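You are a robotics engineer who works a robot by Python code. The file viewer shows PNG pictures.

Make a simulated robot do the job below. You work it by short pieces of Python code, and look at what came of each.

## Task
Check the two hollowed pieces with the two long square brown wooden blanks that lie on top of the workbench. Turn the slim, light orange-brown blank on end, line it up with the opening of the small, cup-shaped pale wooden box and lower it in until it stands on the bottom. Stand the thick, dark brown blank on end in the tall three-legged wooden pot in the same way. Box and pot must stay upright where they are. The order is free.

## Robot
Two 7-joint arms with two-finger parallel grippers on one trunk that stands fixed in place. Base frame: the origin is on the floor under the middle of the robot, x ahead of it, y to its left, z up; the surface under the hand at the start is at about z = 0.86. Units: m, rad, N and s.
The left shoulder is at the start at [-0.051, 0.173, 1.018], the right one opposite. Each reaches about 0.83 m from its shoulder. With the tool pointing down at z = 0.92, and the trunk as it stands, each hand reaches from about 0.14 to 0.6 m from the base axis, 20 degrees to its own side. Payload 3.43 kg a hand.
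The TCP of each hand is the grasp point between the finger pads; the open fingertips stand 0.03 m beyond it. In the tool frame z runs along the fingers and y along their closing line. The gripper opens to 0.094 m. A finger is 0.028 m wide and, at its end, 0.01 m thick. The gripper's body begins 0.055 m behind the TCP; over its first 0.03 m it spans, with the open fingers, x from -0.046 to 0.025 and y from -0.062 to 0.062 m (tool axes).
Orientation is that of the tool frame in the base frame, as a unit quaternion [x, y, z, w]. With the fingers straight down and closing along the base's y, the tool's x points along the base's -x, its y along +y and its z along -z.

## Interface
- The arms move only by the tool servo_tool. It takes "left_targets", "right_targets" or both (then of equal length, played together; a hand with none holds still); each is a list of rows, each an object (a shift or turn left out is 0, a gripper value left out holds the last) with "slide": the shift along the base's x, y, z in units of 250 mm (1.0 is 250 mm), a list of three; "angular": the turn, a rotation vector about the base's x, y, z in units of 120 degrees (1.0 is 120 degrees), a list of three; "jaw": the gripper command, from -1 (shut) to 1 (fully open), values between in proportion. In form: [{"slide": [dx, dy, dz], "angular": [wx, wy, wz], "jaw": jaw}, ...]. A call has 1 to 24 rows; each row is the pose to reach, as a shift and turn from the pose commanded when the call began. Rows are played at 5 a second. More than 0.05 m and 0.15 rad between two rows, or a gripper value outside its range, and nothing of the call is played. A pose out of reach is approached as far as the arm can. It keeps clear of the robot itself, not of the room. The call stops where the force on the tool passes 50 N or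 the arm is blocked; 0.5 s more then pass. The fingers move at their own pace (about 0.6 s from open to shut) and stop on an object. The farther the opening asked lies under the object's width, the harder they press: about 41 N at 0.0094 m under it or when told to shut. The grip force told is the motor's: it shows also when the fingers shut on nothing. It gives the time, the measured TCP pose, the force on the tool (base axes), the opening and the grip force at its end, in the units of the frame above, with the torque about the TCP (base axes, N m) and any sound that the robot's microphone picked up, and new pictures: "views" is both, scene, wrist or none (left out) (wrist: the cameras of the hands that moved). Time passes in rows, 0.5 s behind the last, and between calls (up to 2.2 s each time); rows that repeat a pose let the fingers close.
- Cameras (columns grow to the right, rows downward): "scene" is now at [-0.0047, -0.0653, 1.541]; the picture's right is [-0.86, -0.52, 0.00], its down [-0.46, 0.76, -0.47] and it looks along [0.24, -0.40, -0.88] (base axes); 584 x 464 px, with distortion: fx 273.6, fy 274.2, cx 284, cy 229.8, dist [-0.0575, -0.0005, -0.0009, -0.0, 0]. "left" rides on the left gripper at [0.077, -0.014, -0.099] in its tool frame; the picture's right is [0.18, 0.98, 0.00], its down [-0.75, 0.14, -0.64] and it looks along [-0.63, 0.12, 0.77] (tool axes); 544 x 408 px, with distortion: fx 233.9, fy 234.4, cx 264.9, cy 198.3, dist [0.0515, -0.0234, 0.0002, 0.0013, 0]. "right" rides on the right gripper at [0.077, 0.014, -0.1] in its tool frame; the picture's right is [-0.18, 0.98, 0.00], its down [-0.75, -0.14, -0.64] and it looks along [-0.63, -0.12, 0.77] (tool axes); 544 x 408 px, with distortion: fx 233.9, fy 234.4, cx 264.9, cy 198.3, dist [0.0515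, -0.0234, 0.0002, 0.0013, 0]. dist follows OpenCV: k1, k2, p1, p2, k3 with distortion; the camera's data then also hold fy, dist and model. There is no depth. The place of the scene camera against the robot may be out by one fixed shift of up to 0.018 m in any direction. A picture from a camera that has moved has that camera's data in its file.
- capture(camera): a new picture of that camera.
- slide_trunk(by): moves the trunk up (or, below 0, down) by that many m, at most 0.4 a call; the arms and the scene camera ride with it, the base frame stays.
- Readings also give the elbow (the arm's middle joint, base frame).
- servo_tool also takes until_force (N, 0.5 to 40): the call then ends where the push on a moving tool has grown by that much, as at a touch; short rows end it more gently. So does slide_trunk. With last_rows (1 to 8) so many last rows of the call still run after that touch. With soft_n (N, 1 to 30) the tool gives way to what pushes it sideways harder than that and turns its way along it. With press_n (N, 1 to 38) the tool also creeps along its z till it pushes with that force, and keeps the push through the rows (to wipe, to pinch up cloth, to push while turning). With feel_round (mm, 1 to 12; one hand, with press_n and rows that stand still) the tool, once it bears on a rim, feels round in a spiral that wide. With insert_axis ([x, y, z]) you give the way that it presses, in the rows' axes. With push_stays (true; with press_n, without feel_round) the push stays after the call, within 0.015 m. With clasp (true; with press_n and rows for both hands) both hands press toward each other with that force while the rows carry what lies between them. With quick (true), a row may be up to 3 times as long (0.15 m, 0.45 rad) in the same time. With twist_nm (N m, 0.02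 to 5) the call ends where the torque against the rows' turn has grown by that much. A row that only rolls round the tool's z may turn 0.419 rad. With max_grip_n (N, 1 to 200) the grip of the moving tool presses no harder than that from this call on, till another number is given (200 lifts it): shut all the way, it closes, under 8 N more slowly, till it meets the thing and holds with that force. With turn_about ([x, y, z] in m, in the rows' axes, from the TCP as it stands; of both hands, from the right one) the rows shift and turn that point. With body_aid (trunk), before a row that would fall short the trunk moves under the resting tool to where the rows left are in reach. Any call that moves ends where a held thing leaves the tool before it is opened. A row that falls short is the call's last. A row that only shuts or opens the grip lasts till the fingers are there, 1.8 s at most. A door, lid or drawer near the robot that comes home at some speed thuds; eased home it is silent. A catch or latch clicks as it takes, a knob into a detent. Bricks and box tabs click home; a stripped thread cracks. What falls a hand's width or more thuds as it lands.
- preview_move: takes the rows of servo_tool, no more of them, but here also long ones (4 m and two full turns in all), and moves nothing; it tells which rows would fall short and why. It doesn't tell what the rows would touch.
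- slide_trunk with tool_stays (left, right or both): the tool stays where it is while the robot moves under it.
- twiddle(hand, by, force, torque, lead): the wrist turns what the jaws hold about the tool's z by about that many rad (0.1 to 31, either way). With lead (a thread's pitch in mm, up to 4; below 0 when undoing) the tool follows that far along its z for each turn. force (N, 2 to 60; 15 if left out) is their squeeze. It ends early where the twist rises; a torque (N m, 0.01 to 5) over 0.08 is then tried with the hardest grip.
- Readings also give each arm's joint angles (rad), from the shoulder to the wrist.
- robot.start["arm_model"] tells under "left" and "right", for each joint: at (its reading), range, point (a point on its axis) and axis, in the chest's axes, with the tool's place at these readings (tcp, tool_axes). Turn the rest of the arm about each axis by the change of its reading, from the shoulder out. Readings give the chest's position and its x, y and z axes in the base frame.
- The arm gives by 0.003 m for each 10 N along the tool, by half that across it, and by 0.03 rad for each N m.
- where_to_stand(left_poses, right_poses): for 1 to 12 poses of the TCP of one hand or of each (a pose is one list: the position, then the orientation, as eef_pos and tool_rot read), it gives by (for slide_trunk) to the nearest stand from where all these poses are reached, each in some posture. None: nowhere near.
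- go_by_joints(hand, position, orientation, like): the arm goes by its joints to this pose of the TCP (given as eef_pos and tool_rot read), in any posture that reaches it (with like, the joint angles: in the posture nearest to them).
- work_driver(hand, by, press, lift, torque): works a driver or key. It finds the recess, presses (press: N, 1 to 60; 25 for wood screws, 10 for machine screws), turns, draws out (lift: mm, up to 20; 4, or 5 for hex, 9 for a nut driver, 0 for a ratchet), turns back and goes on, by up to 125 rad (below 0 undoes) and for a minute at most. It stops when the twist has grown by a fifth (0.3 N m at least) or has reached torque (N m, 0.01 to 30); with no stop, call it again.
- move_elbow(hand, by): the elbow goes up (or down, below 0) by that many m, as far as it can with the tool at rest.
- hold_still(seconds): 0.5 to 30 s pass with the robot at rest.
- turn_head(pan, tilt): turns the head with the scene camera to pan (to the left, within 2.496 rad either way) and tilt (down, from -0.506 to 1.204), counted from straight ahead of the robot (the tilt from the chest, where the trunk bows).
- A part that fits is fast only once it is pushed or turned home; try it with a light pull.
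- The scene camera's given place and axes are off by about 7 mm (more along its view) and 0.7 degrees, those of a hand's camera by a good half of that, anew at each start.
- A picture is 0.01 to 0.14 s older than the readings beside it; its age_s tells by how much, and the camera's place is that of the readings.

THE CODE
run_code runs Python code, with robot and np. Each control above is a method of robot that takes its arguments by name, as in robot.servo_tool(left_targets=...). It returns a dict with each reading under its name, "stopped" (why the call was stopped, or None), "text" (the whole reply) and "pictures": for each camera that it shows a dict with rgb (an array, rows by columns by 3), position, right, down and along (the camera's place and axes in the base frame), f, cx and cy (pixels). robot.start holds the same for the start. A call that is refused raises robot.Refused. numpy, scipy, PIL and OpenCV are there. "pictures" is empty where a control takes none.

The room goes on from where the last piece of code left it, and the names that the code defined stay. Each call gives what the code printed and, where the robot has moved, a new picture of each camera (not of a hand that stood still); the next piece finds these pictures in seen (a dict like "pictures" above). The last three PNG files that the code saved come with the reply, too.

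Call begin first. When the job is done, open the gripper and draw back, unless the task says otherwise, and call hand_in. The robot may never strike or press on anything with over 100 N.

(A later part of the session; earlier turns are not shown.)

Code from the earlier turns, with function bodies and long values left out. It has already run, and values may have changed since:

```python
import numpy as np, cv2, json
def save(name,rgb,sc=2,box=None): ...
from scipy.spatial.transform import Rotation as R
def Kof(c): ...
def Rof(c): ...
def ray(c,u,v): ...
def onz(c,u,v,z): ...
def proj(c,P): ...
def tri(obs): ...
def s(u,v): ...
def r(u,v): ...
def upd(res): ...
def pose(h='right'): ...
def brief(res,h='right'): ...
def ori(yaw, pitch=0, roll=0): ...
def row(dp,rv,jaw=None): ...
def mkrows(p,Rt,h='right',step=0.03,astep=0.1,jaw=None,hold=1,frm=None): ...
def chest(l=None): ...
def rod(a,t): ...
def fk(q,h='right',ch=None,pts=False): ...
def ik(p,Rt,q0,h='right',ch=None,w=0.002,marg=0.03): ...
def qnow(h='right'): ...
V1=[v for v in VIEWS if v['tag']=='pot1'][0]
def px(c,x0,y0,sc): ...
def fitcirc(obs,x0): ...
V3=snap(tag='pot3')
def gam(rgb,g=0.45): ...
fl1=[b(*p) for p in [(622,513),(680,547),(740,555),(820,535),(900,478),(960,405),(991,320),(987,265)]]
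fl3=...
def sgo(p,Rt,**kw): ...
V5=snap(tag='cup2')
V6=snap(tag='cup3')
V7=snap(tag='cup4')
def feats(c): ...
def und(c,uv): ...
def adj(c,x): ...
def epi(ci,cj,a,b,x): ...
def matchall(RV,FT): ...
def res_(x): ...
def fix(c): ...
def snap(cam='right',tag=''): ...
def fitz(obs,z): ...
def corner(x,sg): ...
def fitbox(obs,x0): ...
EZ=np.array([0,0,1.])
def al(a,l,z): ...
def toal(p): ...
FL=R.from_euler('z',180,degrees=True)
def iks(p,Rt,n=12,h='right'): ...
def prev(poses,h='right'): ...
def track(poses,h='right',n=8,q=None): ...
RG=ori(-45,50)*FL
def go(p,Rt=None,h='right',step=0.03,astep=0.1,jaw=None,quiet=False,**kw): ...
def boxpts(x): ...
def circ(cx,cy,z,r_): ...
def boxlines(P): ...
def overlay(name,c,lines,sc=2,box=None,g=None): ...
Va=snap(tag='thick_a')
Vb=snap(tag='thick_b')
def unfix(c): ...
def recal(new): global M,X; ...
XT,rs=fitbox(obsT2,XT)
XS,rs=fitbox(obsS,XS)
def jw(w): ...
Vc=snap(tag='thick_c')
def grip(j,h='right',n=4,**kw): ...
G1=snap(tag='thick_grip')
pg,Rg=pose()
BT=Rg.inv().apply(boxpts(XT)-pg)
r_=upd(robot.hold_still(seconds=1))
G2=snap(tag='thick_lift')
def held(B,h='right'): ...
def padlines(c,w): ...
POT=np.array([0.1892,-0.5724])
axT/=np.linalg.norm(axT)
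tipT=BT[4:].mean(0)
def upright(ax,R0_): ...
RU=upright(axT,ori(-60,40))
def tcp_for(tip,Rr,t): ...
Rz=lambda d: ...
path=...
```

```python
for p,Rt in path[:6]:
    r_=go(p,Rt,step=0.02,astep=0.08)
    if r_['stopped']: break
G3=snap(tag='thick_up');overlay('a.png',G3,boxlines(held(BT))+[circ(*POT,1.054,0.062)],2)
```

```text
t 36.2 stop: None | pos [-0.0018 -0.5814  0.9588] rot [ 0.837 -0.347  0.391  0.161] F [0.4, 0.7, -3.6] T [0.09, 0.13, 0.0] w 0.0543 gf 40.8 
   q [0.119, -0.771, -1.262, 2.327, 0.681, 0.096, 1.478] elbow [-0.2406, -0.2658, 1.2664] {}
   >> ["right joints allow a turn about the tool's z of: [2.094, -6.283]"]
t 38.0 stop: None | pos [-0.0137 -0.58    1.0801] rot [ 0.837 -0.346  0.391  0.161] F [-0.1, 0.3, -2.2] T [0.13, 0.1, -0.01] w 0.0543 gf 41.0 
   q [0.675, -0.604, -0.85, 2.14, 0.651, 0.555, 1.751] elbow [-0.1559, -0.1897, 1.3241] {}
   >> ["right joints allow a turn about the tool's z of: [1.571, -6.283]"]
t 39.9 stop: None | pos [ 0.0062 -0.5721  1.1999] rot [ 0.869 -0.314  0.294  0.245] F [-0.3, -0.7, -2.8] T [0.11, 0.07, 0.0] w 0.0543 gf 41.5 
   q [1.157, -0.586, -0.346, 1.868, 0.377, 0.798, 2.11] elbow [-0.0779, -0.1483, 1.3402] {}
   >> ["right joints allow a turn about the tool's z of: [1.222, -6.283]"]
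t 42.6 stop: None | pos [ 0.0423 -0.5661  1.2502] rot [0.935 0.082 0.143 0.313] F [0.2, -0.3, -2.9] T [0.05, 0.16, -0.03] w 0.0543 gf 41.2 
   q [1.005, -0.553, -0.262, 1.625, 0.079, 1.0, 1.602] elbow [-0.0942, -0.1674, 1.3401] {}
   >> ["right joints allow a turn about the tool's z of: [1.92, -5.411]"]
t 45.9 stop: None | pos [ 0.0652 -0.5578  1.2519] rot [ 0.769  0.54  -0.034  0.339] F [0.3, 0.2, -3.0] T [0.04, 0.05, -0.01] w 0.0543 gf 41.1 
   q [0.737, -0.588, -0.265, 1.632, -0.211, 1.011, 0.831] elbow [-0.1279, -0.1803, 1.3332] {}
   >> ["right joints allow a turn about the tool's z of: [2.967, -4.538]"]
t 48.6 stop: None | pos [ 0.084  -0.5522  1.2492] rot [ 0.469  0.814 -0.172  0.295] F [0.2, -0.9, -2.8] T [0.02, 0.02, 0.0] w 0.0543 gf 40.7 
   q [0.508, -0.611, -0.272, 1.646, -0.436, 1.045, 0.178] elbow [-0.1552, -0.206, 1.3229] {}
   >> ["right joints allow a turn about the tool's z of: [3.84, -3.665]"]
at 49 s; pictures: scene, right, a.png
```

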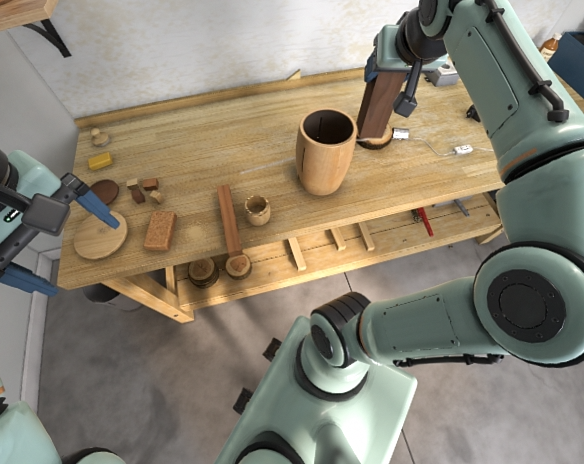

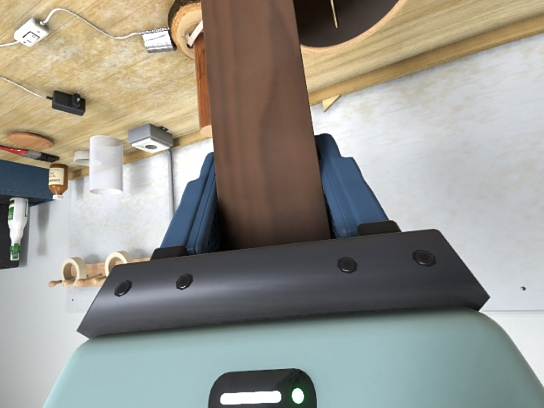

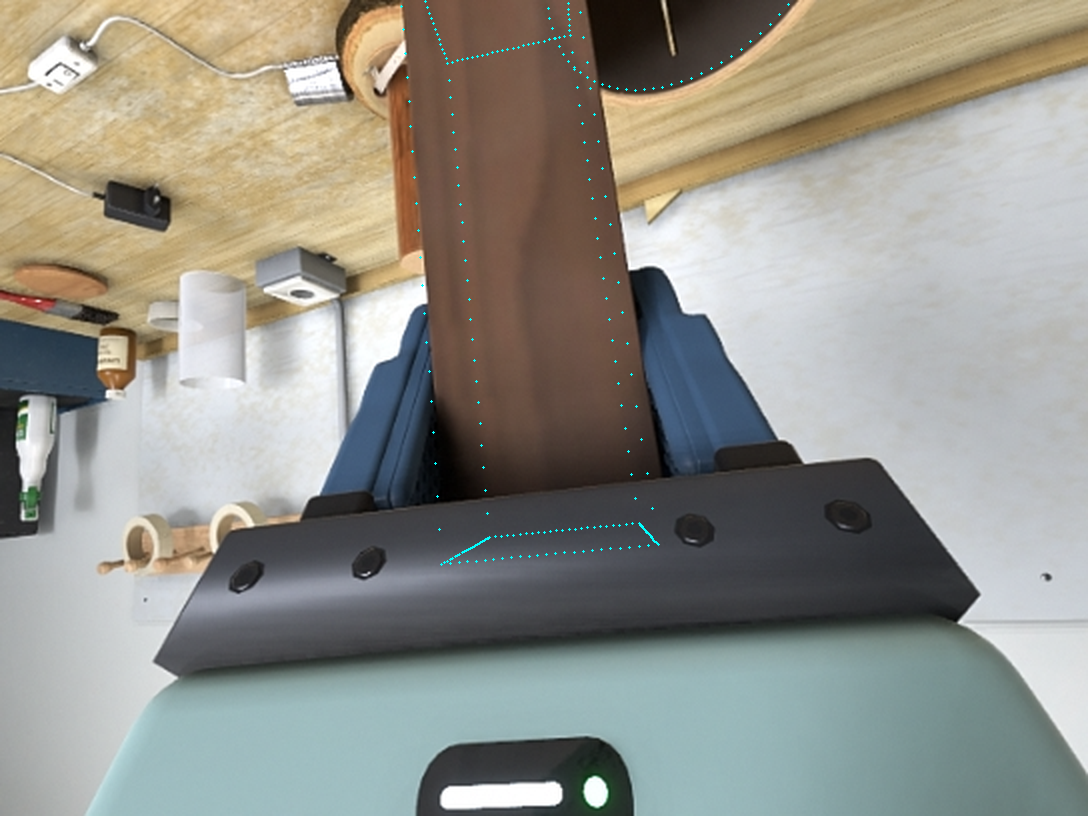

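```python
r_=go(tcp_for(np.r_[POT,1.10],RU,tipT),RU,step=0.02)
r_=go(tcp_for(np.r_[POT,1.065],RU,tipT),RU,step=0.01)
print(held(BT)[4:].mean(0),pose()[1].apply(axT))
Sx=snap('scene');save('a.png',Sx['rgb'],5,(260,20,420,210))
```

```text
t 50.3 stop: None | pos [ 0.1816 -0.5612  1.2455] rot [ 0.47   0.814 -0.172  0.296] F [0.4, 0.3, -2.7] T [0.01, 0.05, -0.01] w 0.0543 gf 41.1 
   q [0.546, -0.391, -0.122, 1.517, -0.457, 1.019, 0.344] elbow [-0.0916, -0.2403, 1.3338] {}
   >> ["right joints allow a turn about the tool's z of: [3.491, -3.665]"]
t 51.5 stop: None | pos [ 0.1831 -0.559   1.2097] rot [ 0.471  0.815 -0.17   0.292] F [-1.1, -0.9, -3.0] T [0.0, -0.02, 0.02] w 0.0543 gf 40.6 
   q [0.559, -0.407, -0.133, 1.642, -0.471, 0.92, 0.377] elbow [-0.0956, -0.2363, 1.333] {}
   >> ["right joints allow a turn about the tool's z of: [3.491, -3.84]"]
[ 0.1899 -0.5705  1.0639] [-0.0013  0.007  -1.    ]
at 52 s; pictures: scene, right, a.png
```

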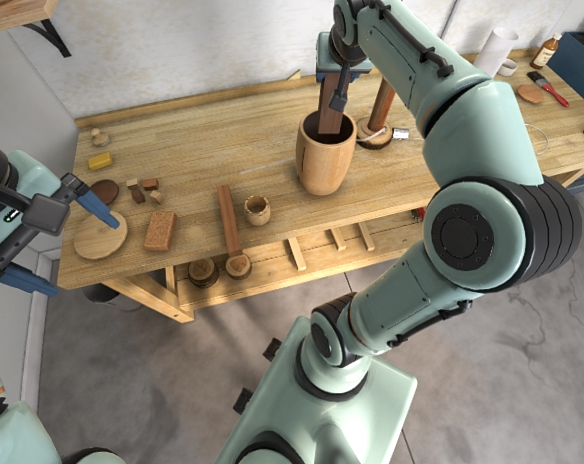

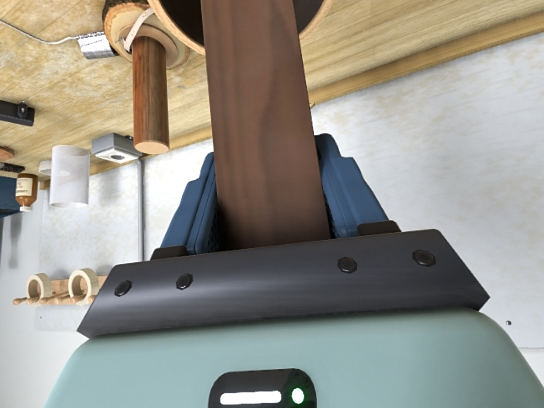

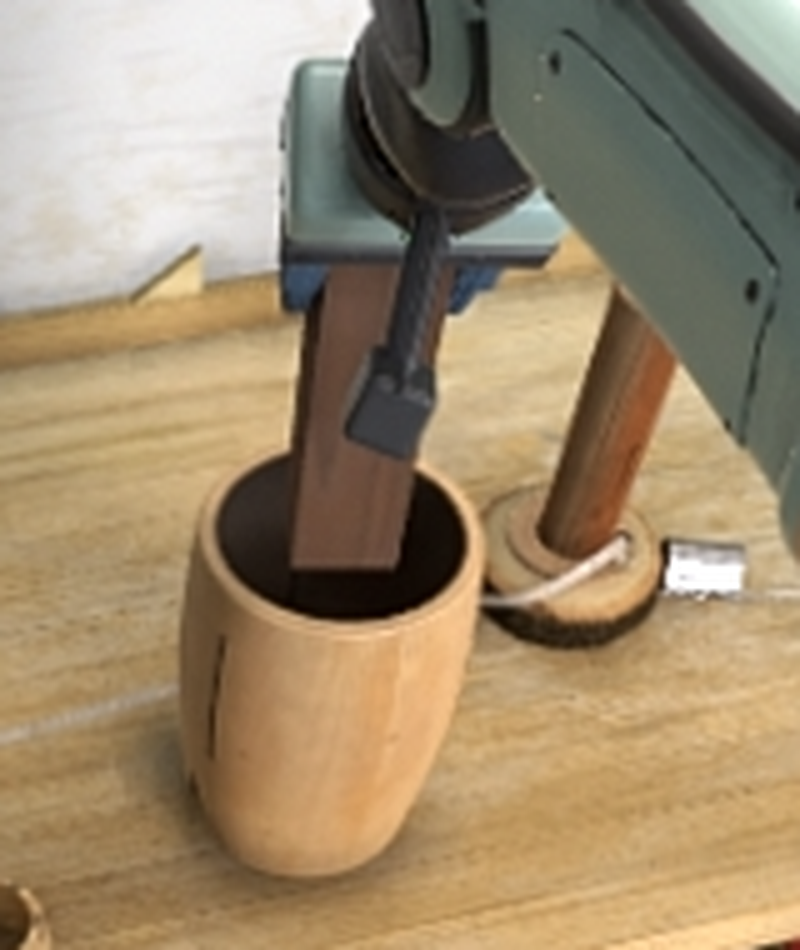

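```python
r_=go(tcp_for(np.r_[POT,0.985],RU,tipT),RU,step=0.008,until_force=3)
print('tip',held(BT)[4:].mean(0))
if not r_['stopped']:
    r_=go(tcp_for(np.r_[POT,0.935],RU,tipT),RU,step=0.0025,until_force=3)
    print('tip',held(BT)[4:].mean(0))
r_=upd(robot.hold_still(seconds=1));brief(r_)
Sx=snap('scene');save('a.png',Sx['rgb'],5,(260,20,420,210))
```

```text
t 55.2 stop: None | pos [ 0.1829 -0.5596  1.1308] rot [ 0.469  0.815 -0.175  0.293] F [0.2, 0.0, -2.3] T [0.01, -0.02, 0.04] w 0.0543 gf 41.2 
   q [0.613, -0.401, -0.155, 1.904, -0.538, 0.648, 0.466] elbow [-0.0905, -0.2291, 1.335] {}
   >> ["right joints allow a turn about the tool's z of: [3.665, -3.84]"]
tip [ 0.1891 -0.5726  0.9851]
t 59.7 stop: None | pos [ 0.1799 -0.5598  1.0811] rot [ 0.47   0.814 -0.17   0.295] F [-0.2, 0.2, -2.8] T [0.03, 0.05, -0.01] w 0.0543 gf 40.9 
   q [0.66, -0.365, -0.166, 2.033, -0.583, 0.478, 0.529] elbow [-0.0779, -0.2394, 1.3369] {}
   >> ["right joints allow a turn about the tool's z of: [3.84, -4.014]"]
tip [ 0.1874 -0.5719  0.9354]
t 60.7 stop: None | pos [ 0.18   -0.5601  1.0811] rot [ 0.47   0.814 -0.17   0.295] F [-1.1, 0.1, -2.9] T [0.03, 0.0, -0.01] w 0.0543 gf 41.2 
   q [0.66, -0.365, -0.168, 2.032, -0.583, 0.476, 0.527] elbow [-0.0779, -0.2394, 1.3369] {}
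at 61 s; pictures: scene, right, a.png
```

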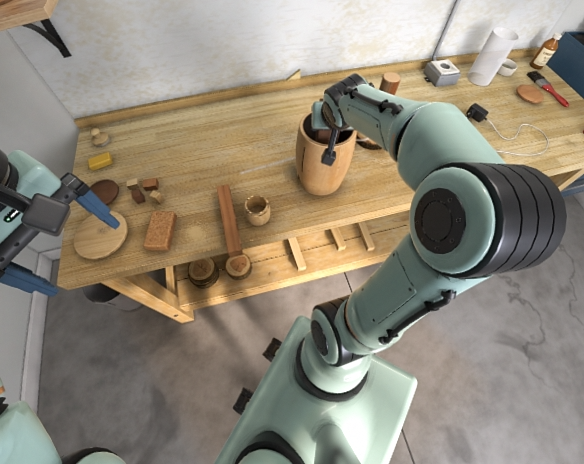

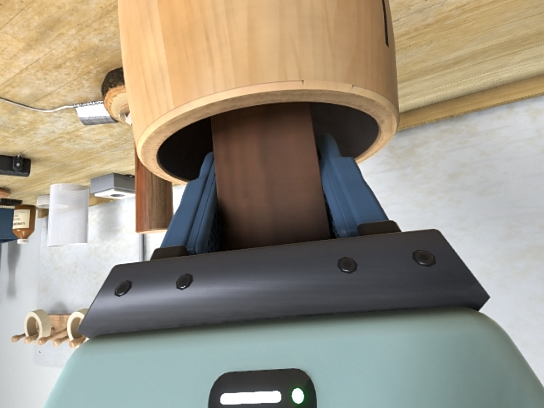

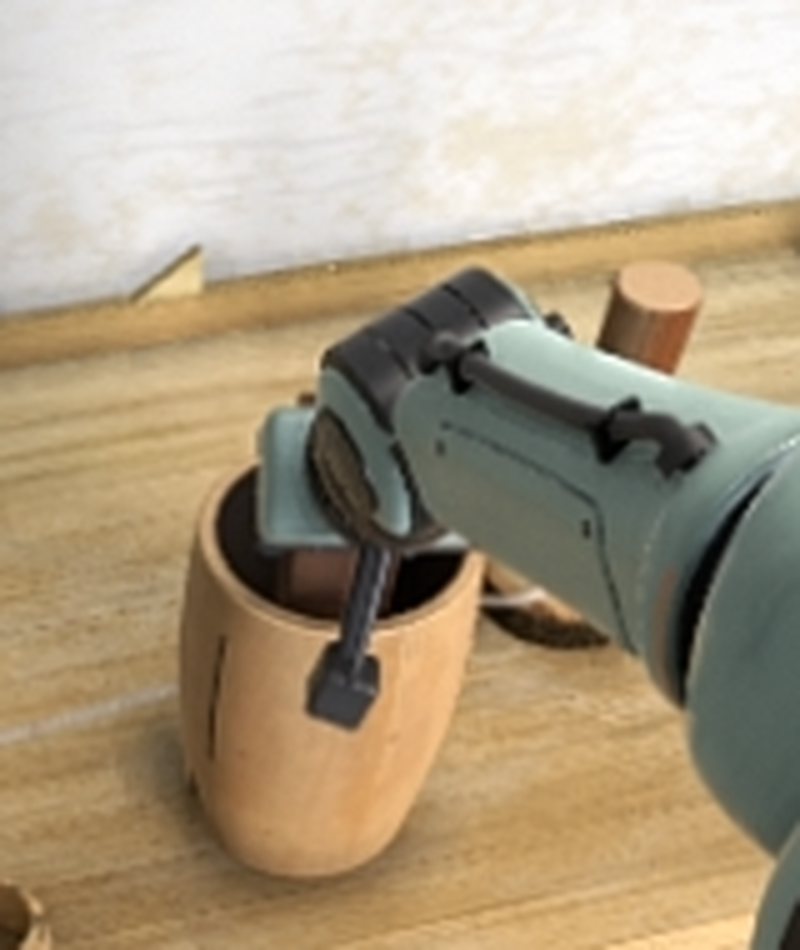

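```python
for z in (0.88,0.90,0.92,0.94): print(z,fitz(fl1,z)[0],fitz(fl3,z)[0])
G4=snap(tag='thick_in')
overlay('a.png',G4,[circ(*POT,1.054,0.062),circ(*POT,1.054,0.069)],3,(100,40,440,280),g=0.7)
overlay('b.png',V3,[circ(*POT,0.92,0.055),circ(*POT,1.054,0.062)],5,(200,20,400,210),g=0.4)
overlay('c.png',V1,[circ(*POT,0.92,0.055),circ(*POT,1.054,0.062)],5,(270,40,440,200),g=0.4)
```

```text
0.88 [ 0.2046 -0.5768  0.0736] [ 0.1958 -0.5781  0.0669]
0.9 [ 0.1983 -0.5723  0.0703] [ 0.193  -0.5759  0.0635]
0.92 [ 0.1921 -0.5678  0.067 ] [ 0.1902 -0.5736  0.0602]
0.94 [ 0.1858 -0.5633  0.0637] [ 0.1875 -0.5714  0.0568]
at 61 s; pictures: a.png, b.png, c.png
```

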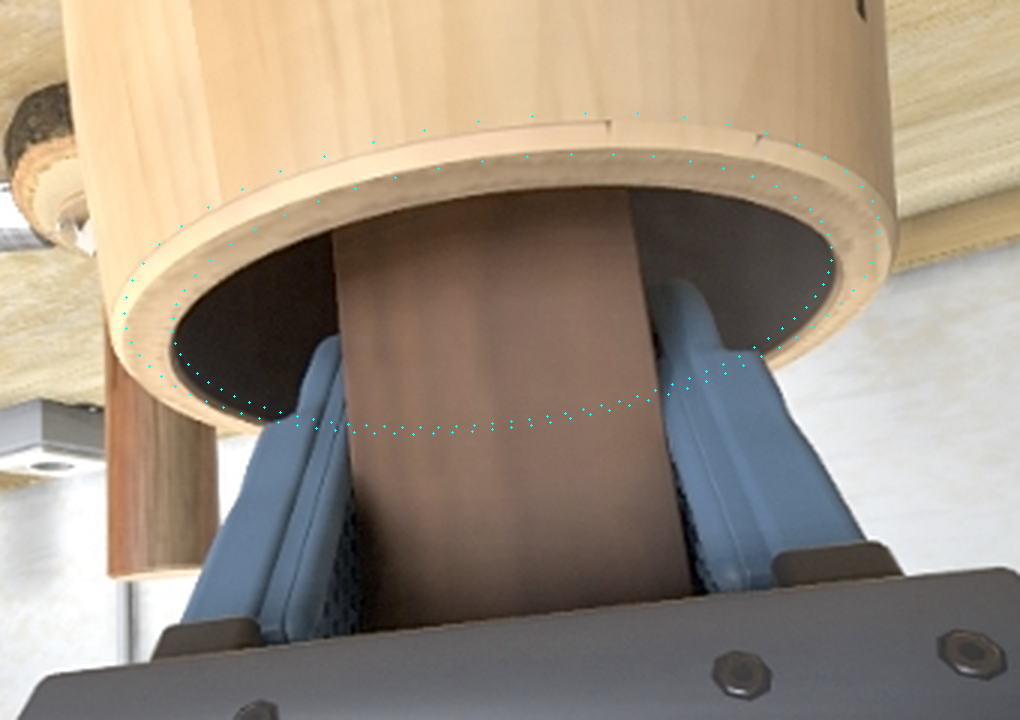

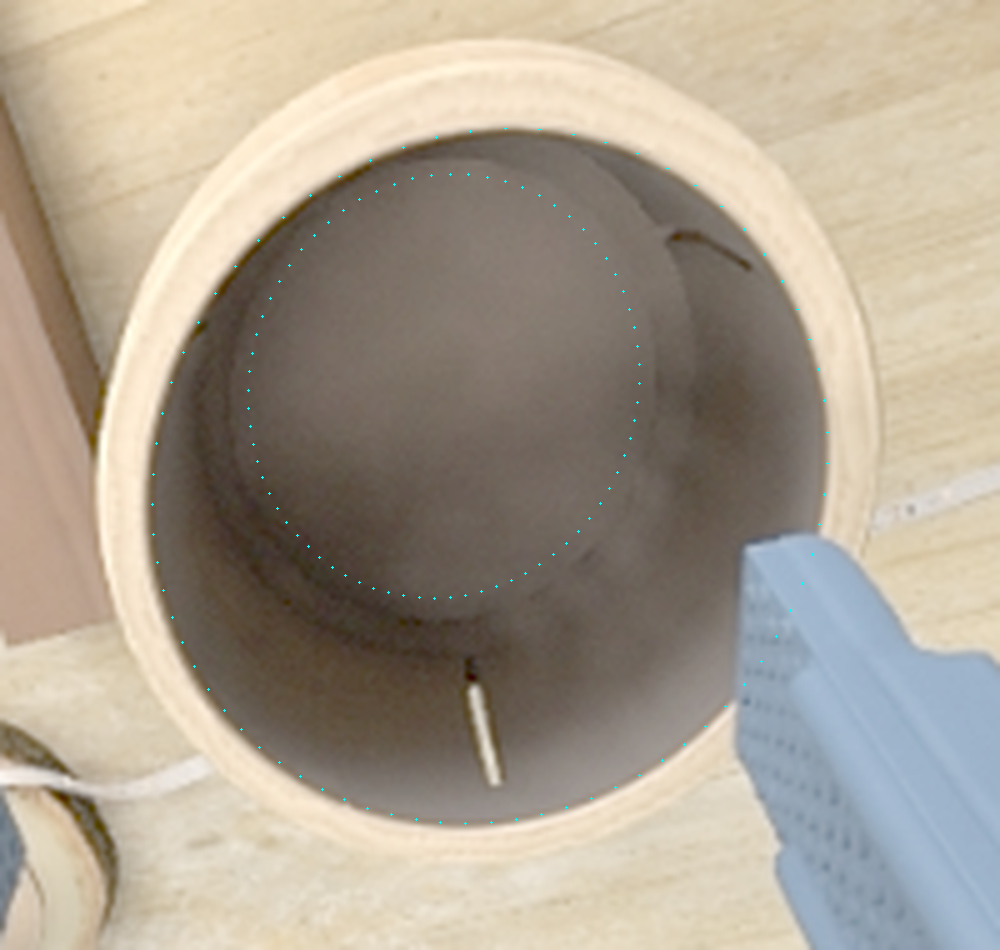

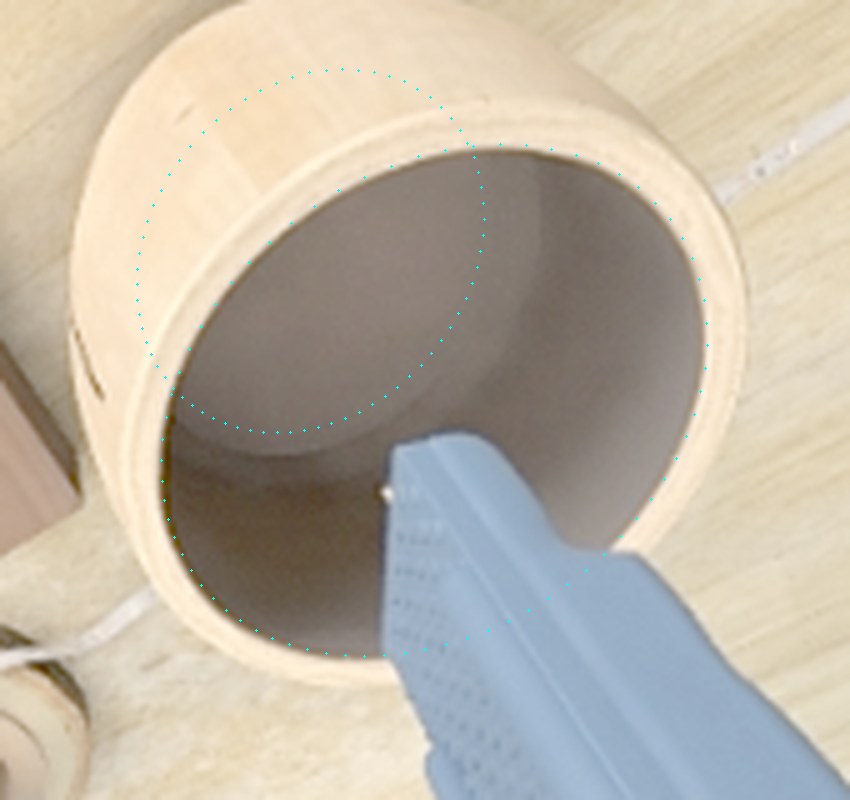

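```python
Hd=np.array([0.5,-0.866,0])
r_=go(tcp_for(np.r_[POT,0.932]+0.003*Hd,RU,tipT),RU,step=0.002,until_force=3)
if not r_['stopped']:
    r_=go(tcp_for(np.r_[POT,0.910]+0.003*Hd,RU,tipT),RU,step=0.0012,until_force=3)
print('tip',held(BT)[4:].mean(0))
r_=upd(robot.hold_still(seconds=1));brief(r_)
G5=snap(tag='thick_in2')
overlay('a.png',G5,[circ(*POT,1.058,0.062)]+boxlines(held(BT)),3,(100,0,440,280),g=0.7)
```

```text
t 61.7 stop: None | pos [ 0.1855 -0.5625  1.0774] rot [ 0.469  0.815 -0.174  0.293] F [-0.1, 0.4, -3.1] T [0.02, 0.02, -0.03] w 0.0543 gf 41.2 
   q [0.67, -0.346, -0.155, 2.025, -0.595, 0.471, 0.543] elbow [-0.0719, -0.2437, 1.3359] {}
   >> ["right joints allow a turn about the tool's z of: [3.84, -4.014]"]
t 62.8 stop: stopped in row 3 (right hand): the force on the tool changed by as much as was asked; the commanded pose now lies on the row's line, as far along as the tool got | pos [ 0.1852 -0.5621  1.0774] rot [ 0.469  0.814 -0.175  0.294] F [0.7, 0.3, -3.1] T [0.02, 0.0, 0.01] w 0.0543 gf 41.0 
   q [0.674, -0.347, -0.152, 2.028, -0.599, 0.468, 0.546] elbow [-0.0719, -0.2437, 1.3359] {}
   !! off by 0.0217 0.006
   >> ["right joints allow a turn about the tool's z of: [3.84, -4.014]", "stopped in row 3 (right hand): the force on the tool changed by as much as was asked; the commanded pose now lies on the row's line, as far along as the tool got"]
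tip [ 0.1917 -0.5753  0.9317]
t 63.8 stop: None | pos [ 0.1854 -0.5624  1.0775] rot [ 0.469  0.814 -0.175  0.294] F [0.2, 0.3, -2.9] T [0.01, 0.01, -0.02] w 0.0543 gf 40.8 
   q [0.674, -0.346, -0.152, 2.026, -0.599, 0.468, 0.546] elbow [-0.0719, -0.2437, 1.3359] {}
at 64 s; pictures: scene, right, a.png
```

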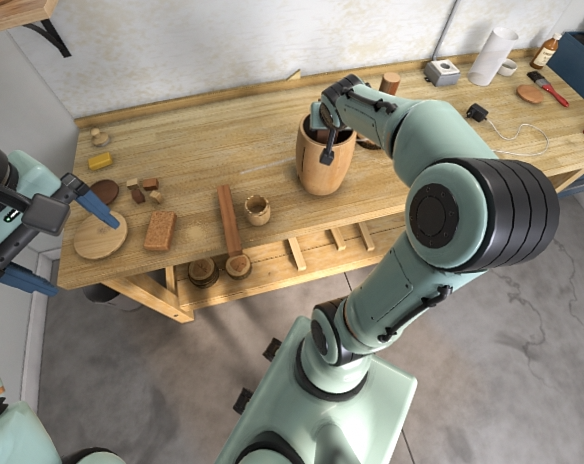

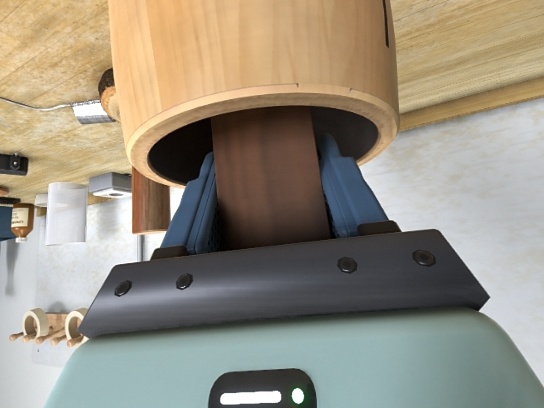

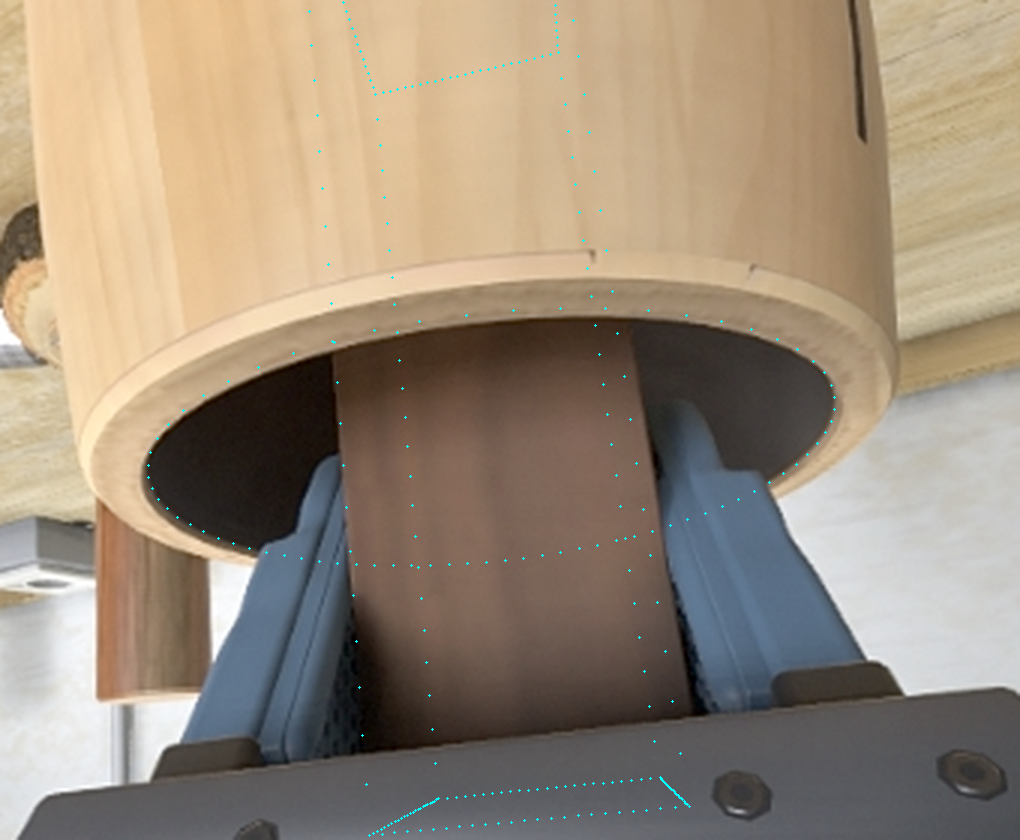

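```python
def nudge(dp,rv=(0,0,0),h='right',n=4,**kw):
    res=upd(robot.servo_tool(**{h+'_targets':[row(dp,rv)]*n},**kw))
    print(res['stopped'],'pos',np.array(res[h+'_eef_pos']),'F',res[h+'_ft_force'],'T',res[h+'_torque'],'w',res[h+'_grip_width']);return res
for i in range(5):
    r_=nudge([0,0,-0.0008])
    if r_['right_ft_force'][2]>-0.3: break
r_=upd(robot.hold_still(seconds=1));brief(r_);print('tip',held(BT)[4:].mean(0),pose()[1].apply(axT))
```

```text
None pos [ 0.1854 -0.5625  1.0774] F [-0.6, -0.5, -0.7] T [0.09, -0.03, 0.02] w 0.0543
None pos [ 0.1853 -0.5625  1.0774] F [-0.2, -0.7, 2.8] T [0.08, 0.0, 0.02] w 0.0543
t 66.6 stop: None | pos [ 0.1853 -0.5624  1.0773] rot [ 0.47   0.814 -0.175  0.294] F [0.4, -0.5, 1.7] T [0.08, -0.01, -0.01] w 0.0543 gf 40.4 
   q [0.672, -0.346, -0.155, 2.026, -0.597, 0.464, 0.545] elbow [-0.0719, -0.2437, 1.3359] {}
tip [ 0.1919 -0.5756  0.9316] [-0.0025 -0.004  -1.    ]
at 67 s; pictures: scene
```

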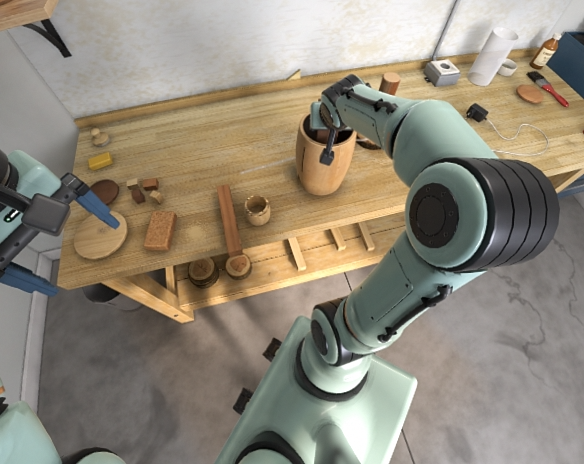

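```python
nudge([0,0,0.0004],n=2)
grip(jw(0.058),n=3); grip(jw(0.072),n=3)
p0,Rc=pose();zt=Rc.apply([0,0,1])
r_=go(p0-0.035*zt,Rc,step=0.006,until_force=4)
G6=snap(tag='thick_rel');save('a.png',G6['rgb'],2)
```

```text
None pos [ 0.1853 -0.5624  1.0773] F [-0.6, -0.4, 2.2] T [0.07, 0.01, 0.01] w 0.0543
t 68.3 stop: None | pos [ 0.1855 -0.5626  1.0774] rot [ 0.469  0.814 -0.174  0.294] F [0.9, -0.7, 0.3] T [-0.01, -0.02, 0.0] w 0.0582 gf 0.0 
   q [0.672, -0.346, -0.154, 2.025, -0.595, 0.468, 0.545] elbow [-0.0719, -0.2437, 1.3359] {}
t 69.3 stop: None | pos [ 0.1855 -0.5625  1.0774] rot [ 0.469  0.814 -0.174  0.294] F [-0.3, 0.7, -1.2] T [-0.01, 0.01, 0.0] w 0.0721 gf 0.1 
   q [0.672, -0.346, -0.154, 2.025, -0.597, 0.468, 0.545] elbow [-0.0719, -0.2437, 1.3359] {}
t 71.2 stop: None | pos [ 0.1748 -0.5414  1.1025] rot [ 0.469  0.814 -0.174  0.294] F [-0.2, -0.5, -0.4] T [0.01, 0.03, -0.04] w 0.0721 gf 0.0 
   q [0.66, -0.438, -0.124, 2.039, -0.583, 0.557, 0.532] elbow [-0.0972, -0.2208, 1.3374] {}
   >> ["right joints allow a turn about the tool's z of: [3.84, -4.014]"]
at 71 s; pictures: scene, right, a.png
```

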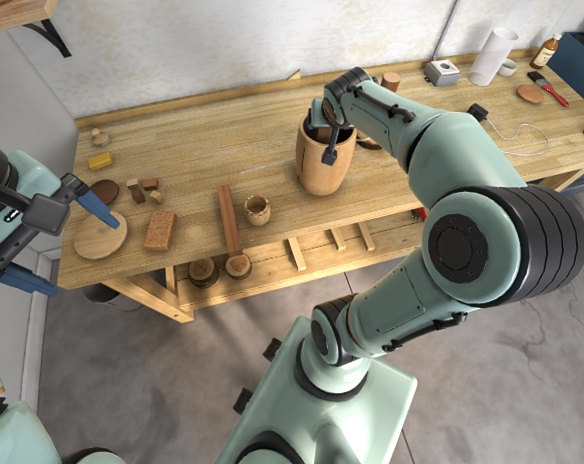

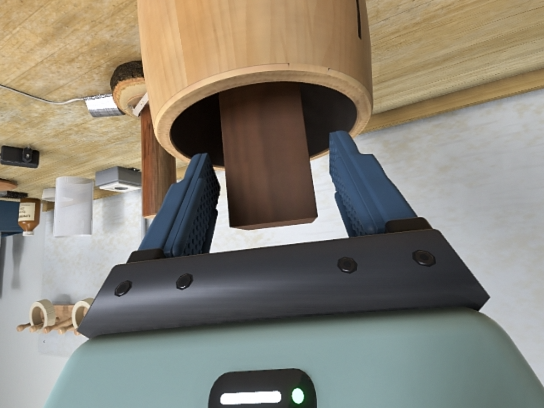

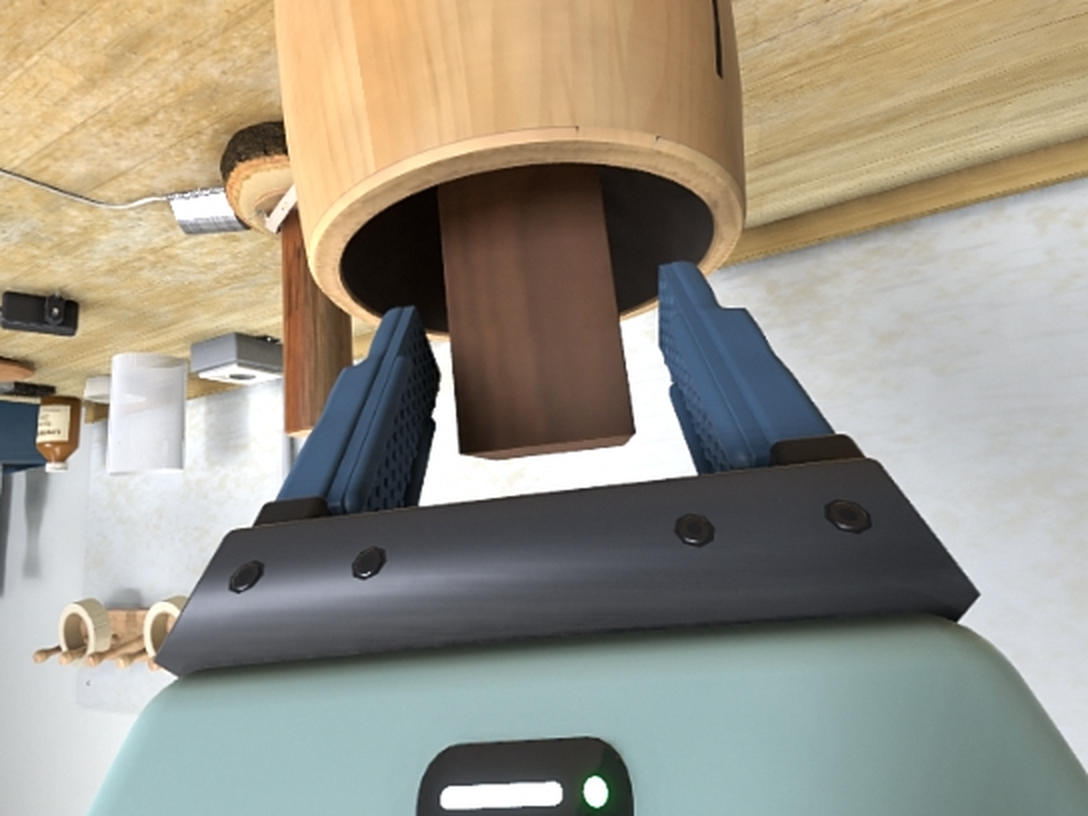

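```python
p0,Rc=pose();zt=Rc.apply([0,0,1])
r_=go(p0-0.07*zt+[0,0,0.02],Rc,step=0.015)
CUPC=np.array([0.2759,-0.3615])
qg=np.array([0.45,0.1,0.15,1.6,-0.2,1.45,0.45])
for th in (0,15,25,35,45):
    for a_ in (0.47,0.52):
        q,e=ik(al(a_,0.0212,0.9),ori(-45,-th),qg);print('grasp',th,a_,q.round(2),round(e,4))
for pt in (55,65,75,90):
    for hd in (-45,-70,-90,-110):
        hv=np.array([np.cos(np.radians(hd)),np.sin(np.radians(hd)),0])
        out=[]
        for z in (1.09,1.02):
            q,e=ik(np.r_[CUPC,z]-0.027*hv,ori(hd,pt),np.array([0.45,-0.25,0.3,2.2,-1.0,0.8,1.5]));out+=[q.round(2),round(e,3)]
        print(pt,hd,*out,fk(q,pts=True)[2][3].round(2),fk(q,pts=True)[2][5].round(2))
```

```text
t 73.0 stop: None | pos [ 0.1513 -0.5019  1.1776] rot [ 0.469  0.814 -0.174  0.294] F [0.1, -0.2, -0.5] T [0.0, -0.03, 0.0] w 0.0721 gf 0.1 
   q [0.623, -0.604, -0.047, 1.953, -0.524, 0.829, 0.476] elbow [-0.137, -0.1882, 1.3353] {}
   >> ["right joints allow a turn about the tool's z of: [3.84, -4.014]"]
grasp 0 0.47 [ 0.33  0.27  0.12  1.84 -0.45  0.87  0.81] 0.0
grasp 0 0.52 [ 0.35  0.37  0.1   1.63 -0.41  0.95  0.7 ] 0.0
grasp 15 0.47 [ 0.39  0.39  0.13  1.62 -0.25  1.15  0.62] 0.0
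grasp 15 0.52 [ 0.41  0.51  0.12  1.38 -0.24  1.27  0.55] 0.0
grasp 25 0.47 [ 0.42  0.49  0.14  1.47 -0.16  1.35  0.55] 0.0
grasp 25 0.52 [ 0.44  0.62  0.13  1.19 -0.17  1.5   0.5 ] 0.0
grasp 35 0.47 [ 0.45  0.59  0.15  1.32 -0.09  1.55  0.51] 0.0
grasp 35 0.52 [ 0.46  0.76  0.14  0.97 -0.12  1.73  0.47] 0.0
grasp 45 0.47 [ 0.47  0.71  0.16  1.16 -0.04  1.75  0.5 ] 0.0
grasp 45 0.52 [ 0.44  0.91  0.08  0.73 -0.02  1.98  0.44] 0.0009
55 -45 [ 0.4  -0.56  0.35  2.47 -1.41  0.64  1.66] 0.0 [ 0.44 -0.37  0.36  2.54 -1.73  0.67  2.02] 0.021 [-0.08 -0.24  1.33] [ 0.16 -0.23  1.15]
55 -70 [ 0.44 -0.28  0.61  2.29 -1.31  1.2   2.  ] 0.0 [ 0.35 -0.11  0.51  2.42 -1.5   1.22  2.29] 0.0 [-0.01 -0.27  1.32] [ 0.21 -0.18  1.14]
55 -90 [ 0.25 -0.02  0.52  2.07 -1.25  1.61  2.22] 0.0 [ 0.19  0.1   0.41  2.19 -1.32  1.53  2.43] 0.0 [ 0.05 -0.28  1.31] [ 0.28 -0.17  1.14]
55 -110 [ 1.85 -0.8   1.45  1.82 -0.48  1.23  1.8 ] 0.0 [ 0.08  0.25  0.26  1.94 -1.15  1.72  2.53] 0.0 [ 0.1  -0.28  1.28] [ 0.34 -0.18  1.14]
65 -45 [ 0.35 -0.52  0.36  2.54 -1.74  0.74  1.99] 0.012 [ 0.52 -0.29  0.48  2.54 -1.93  0.82  2.25] 0.045 [-0.05 -0.24  1.33] [ 0.17 -0.22  1.14]
65 -70 [ 0.39 -0.21  0.63  2.37 -1.51  1.35  2.2 ] 0.0 [ 0.27 -0.01  0.48  2.48 -1.66  1.42  2.48] 0.0 [ 0.02 -0.28  1.32] [ 0.2  -0.16  1.11]
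65 -90 [ 1.59 -0.79  1.37  2.13 -0.85  0.96  1.95] 0.0 [ 0.11  0.19  0.35  2.23 -1.42  1.68  2.55] 0.0 [ 0.08 -0.28  1.3 ] [ 0.28 -0.15  1.11]
65 -110 [ 1.89 -0.93  1.46  1.85 -0.52  1.2   1.84] 0.0 [ 0.01  0.34  0.19  1.94 -1.22  1.84  2.6 ] 0.0 [ 0.12 -0.27  1.27] [ 0.35 -0.16  1.11]
75 -45 [ 0.43 -0.45  0.45  2.54 -1.94  0.87  2.2 ] 0.037 [ 0.6  -0.14  0.62  2.54 -2.09  1.11  2.43] 0.066 [-0.01 -0.26  1.33] [ 0.19 -0.2   1.11]
75 -70 [ 0.31 -0.11  0.59  2.44 -1.67  1.54  2.36] 0.0 [ 1.63 -0.76  1.56  2.53 -1.63  0.81  2.74] 0.0 [ 0.04 -0.05  1.3 ] [ 0.2  -0.15  1.07]
75 -90 [ 1.67 -0.97  1.4   2.18 -0.88  0.89  2.04] 0.0 [ 0.04  0.28  0.28  2.25 -1.51  1.82  2.65] 0.0 [ 0.11 -0.27  1.28] [ 0.28 -0.14  1.07]
75 -110 [ 1.94 -1.07  1.46  1.88 -0.57  1.18  1.88] 0.0 [-0.05  0.42  0.12  1.95 -1.28  1.94  2.66] 0.0 [ 0.15 -0.26  1.26] [ 0.35 -0.15  1.07]
90 -45 [ 0.59 -0.23  0.66  2.54 -2.19  1.26  2.47] 0.067 [ 0.54  0.29  0.59  2.54 -2.38  1.79  2.63] 0.082 [ 0.1  -0.32  1.27] [ 0.2  -0.18  1.02]
90 -70 [ 1.53 -0.73  1.49  2.52 -1.71  1.07  2.72] 0.0 [ 1.95 -0.66  1.95  2.54 -1.74  1.28  2.97] 0.005 [ 0.09 -0.09  1.29] [ 0.2  -0.14  1.02]
90 -90 [ 1.79 -1.24  1.43  2.23 -0.95  0.81  2.22] 0.0 [-0.13  0.42  0.05  2.26 -1.59  1.98  2.79] 0.0 [ 0.15 -0.25  1.26] [ 0.28 -0.13  1.02]
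90 -110 [ 2.01 -1.26  1.47  1.93 -0.65  1.15  1.97] 0.0 [-0.31  0.55 -0.24  1.95 -1.31  1.98  2.7 ] 0.0 [ 0.17 -0.21  1.25] [ 0.36 -0.14  1.02]
at 73 s; pictures: scene, right
```

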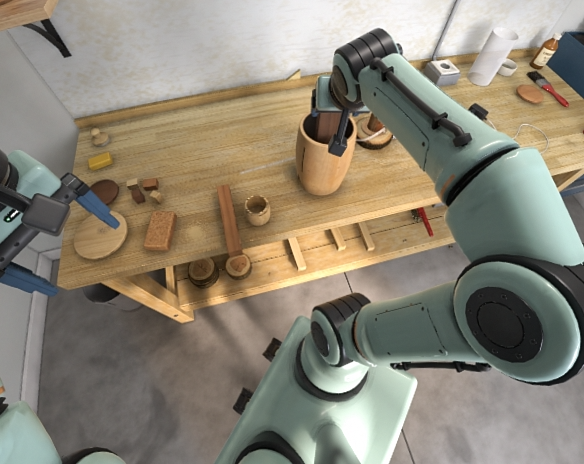

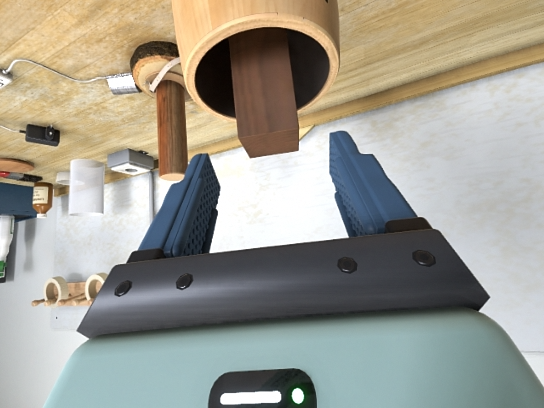

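```python
RS=ori(-45,-35)*FL
path=[([0.20,-0.41,1.19],ori(-45,10)),([0.28,-0.34,1.10],ori(0,0)),([0.26,-0.33,1.02],ori(45,0)),([0.27,-0.33,1.02],ori(100,0)),(al(0.44,-0.03,1.02),ori(-45,-15)*FL),(al(0.52,0.0212,0.98),RS),(al(0.50,0.0212,0.905),RS)]
track(path);prev(path)
W=[]
for k,(p,Rt) in enumerate(path[:5]):
    r_=go(p,Rt,jaw=1)
    if r_['stopped']: break
    if k>=2: W.append(snap(tag='w%d'%k))
for n_,c in zip('abc',W): overlay(n_+'.png',c,boxlines(boxpts(XS))+[circ(*CUPC,0.915,0.026)],2)
```

```text
[ 0.2  -0.41  1.19] [ 0.47 -0.37  0.07  1.59 -0.29  1.49  0.31] err 0.0 elbow [-0.08 -0.24  1.33] wrist [ 0.17 -0.38  1.39]
[ 0.28 -0.34  1.1 ] [ 0.31 -0.12  0.14  1.67 -0.31  1.4  -0.17] err 0.0 elbow [-0.01 -0.28  1.32] wrist [ 0.28 -0.34  1.3 ]
[ 0.26 -0.33  1.02] [ 0.27 -0.14  0.04  1.96 -0.33  1.13 -0.92] err 0.0 elbow [-0.02 -0.28  1.32] wrist [ 0.26 -0.33  1.22]
[ 0.27 -0.33  1.02] [ 0.2  -0.11 -0.02  1.93 -0.34  1.14 -1.86] err 0.0 elbow [-0.01 -0.28  1.32] wrist [ 0.27 -0.33  1.22]
[ 0.2899 -0.3323  1.02  ] [ 0.22  0.09 -0.06  1.66 -0.17  1.4  -2.61] err 0.0 elbow [ 0.05 -0.3   1.3 ] wrist [ 0.33 -0.37  1.22]
[ 0.3827 -0.3527  0.98  ] [ 0.33  0.68 -0.05  0.86  0.    1.92 -2.7 ] err 0.0 elbow [ 0.19 -0.32  1.18] wrist [ 0.47 -0.44  1.15]
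[ 0.3685 -0.3386  0.905 ] [ 0.34  0.67 -0.05  1.12 -0.    1.66 -2.72] err 0.0 elbow [ 0.19 -0.33  1.18] wrist [ 0.45 -0.42  1.07]
right hand would fall short: row 6, 7 (row 6: joint 6, 7 at its end (1 is at the shoulder); short by 0.019 m and 0.07 rad; another posture of the arm reaches the last pose; with body_aid the robot looks for a place from which the rows are in reach)
t 74.8 stop: None | pos [ 0.2006 -0.4111  1.1891] rot [ 0.379  0.921 -0.034  0.082] F [0.7, 0.1, 0.5] T [0.01, 0.02, -0.04] w 0.094 gf 0.1 
   q [0.468, -0.368, 0.072, 1.593, -0.295, 1.48, 0.307] elbow [-0.0812, -0.2463, 1.3364] {}
   >> ["right joints allow a turn about the tool's z of: [3.665, -3.665]"]
t 77.1 stop: None | pos [ 0.2804 -0.3402  1.1012] rot [ 0.     1.     0.002 -0.001] F [-0.9, -0.7, 0.3] T [0.03, 0.0, 0.02] w 0.094 gf 0.0 
   q [0.295, -0.119, 0.124, 1.669, -0.305, 1.405, -0.169] elbow [-0.0099, -0.2807, 1.3202] {}
   >> ["right joints allow a turn about the tool's z of: [3.142, -2.793]"]
t 79.2 stop: None | pos [ 0.2598 -0.3296  1.0195] rot [-0.383  0.924 -0.001  0.   ] F [0.2, 0.4, -1.2] T [0.02, -0.02, 0.01] w 0.094 gf 0.1 
   q [0.251, -0.138, 0.028, 1.963, -0.34, 1.124, -0.915] elbow [-0.0213, -0.2814, 1.3205] {}
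   >> ["right joints allow a turn about the tool's z of: [4.014, -2.094]"]
t 81.7 stop: None | pos [ 0.2711 -0.3292  1.0195] rot [ 0.765 -0.644  0.001  0.   ] F [0.8, 0.6, -0.7] T [0.01, -0.02, 0.0] w 0.094 gf 0.0 
   q [0.169, -0.105, -0.037, 1.927, -0.349, 1.136, -1.854] elbow [-0.0108, -0.2868, 1.3198] {}
   >> ["right joints allow a turn about the tool's z of: [4.887, -1.047]"]
t 83.6 stop: None | pos [ 0.2892 -0.3332  1.0197] rot [ 0.916 -0.378 -0.12  -0.049] F [0.8, 0.0, 0.5] T [0.0, -0.02, 0.0] w 0.094 gf 0.1 
   q [0.192, 0.087, -0.096, 1.662, -0.169, 1.403, -2.618] elbow [0.047, -0.2963, 1.2998] {}
   >> ["right joints allow a turn about the tool's z of: [5.585, -0.349]"]
at 84 s; pictures: scene, right, a.png, b.png, c.png
```

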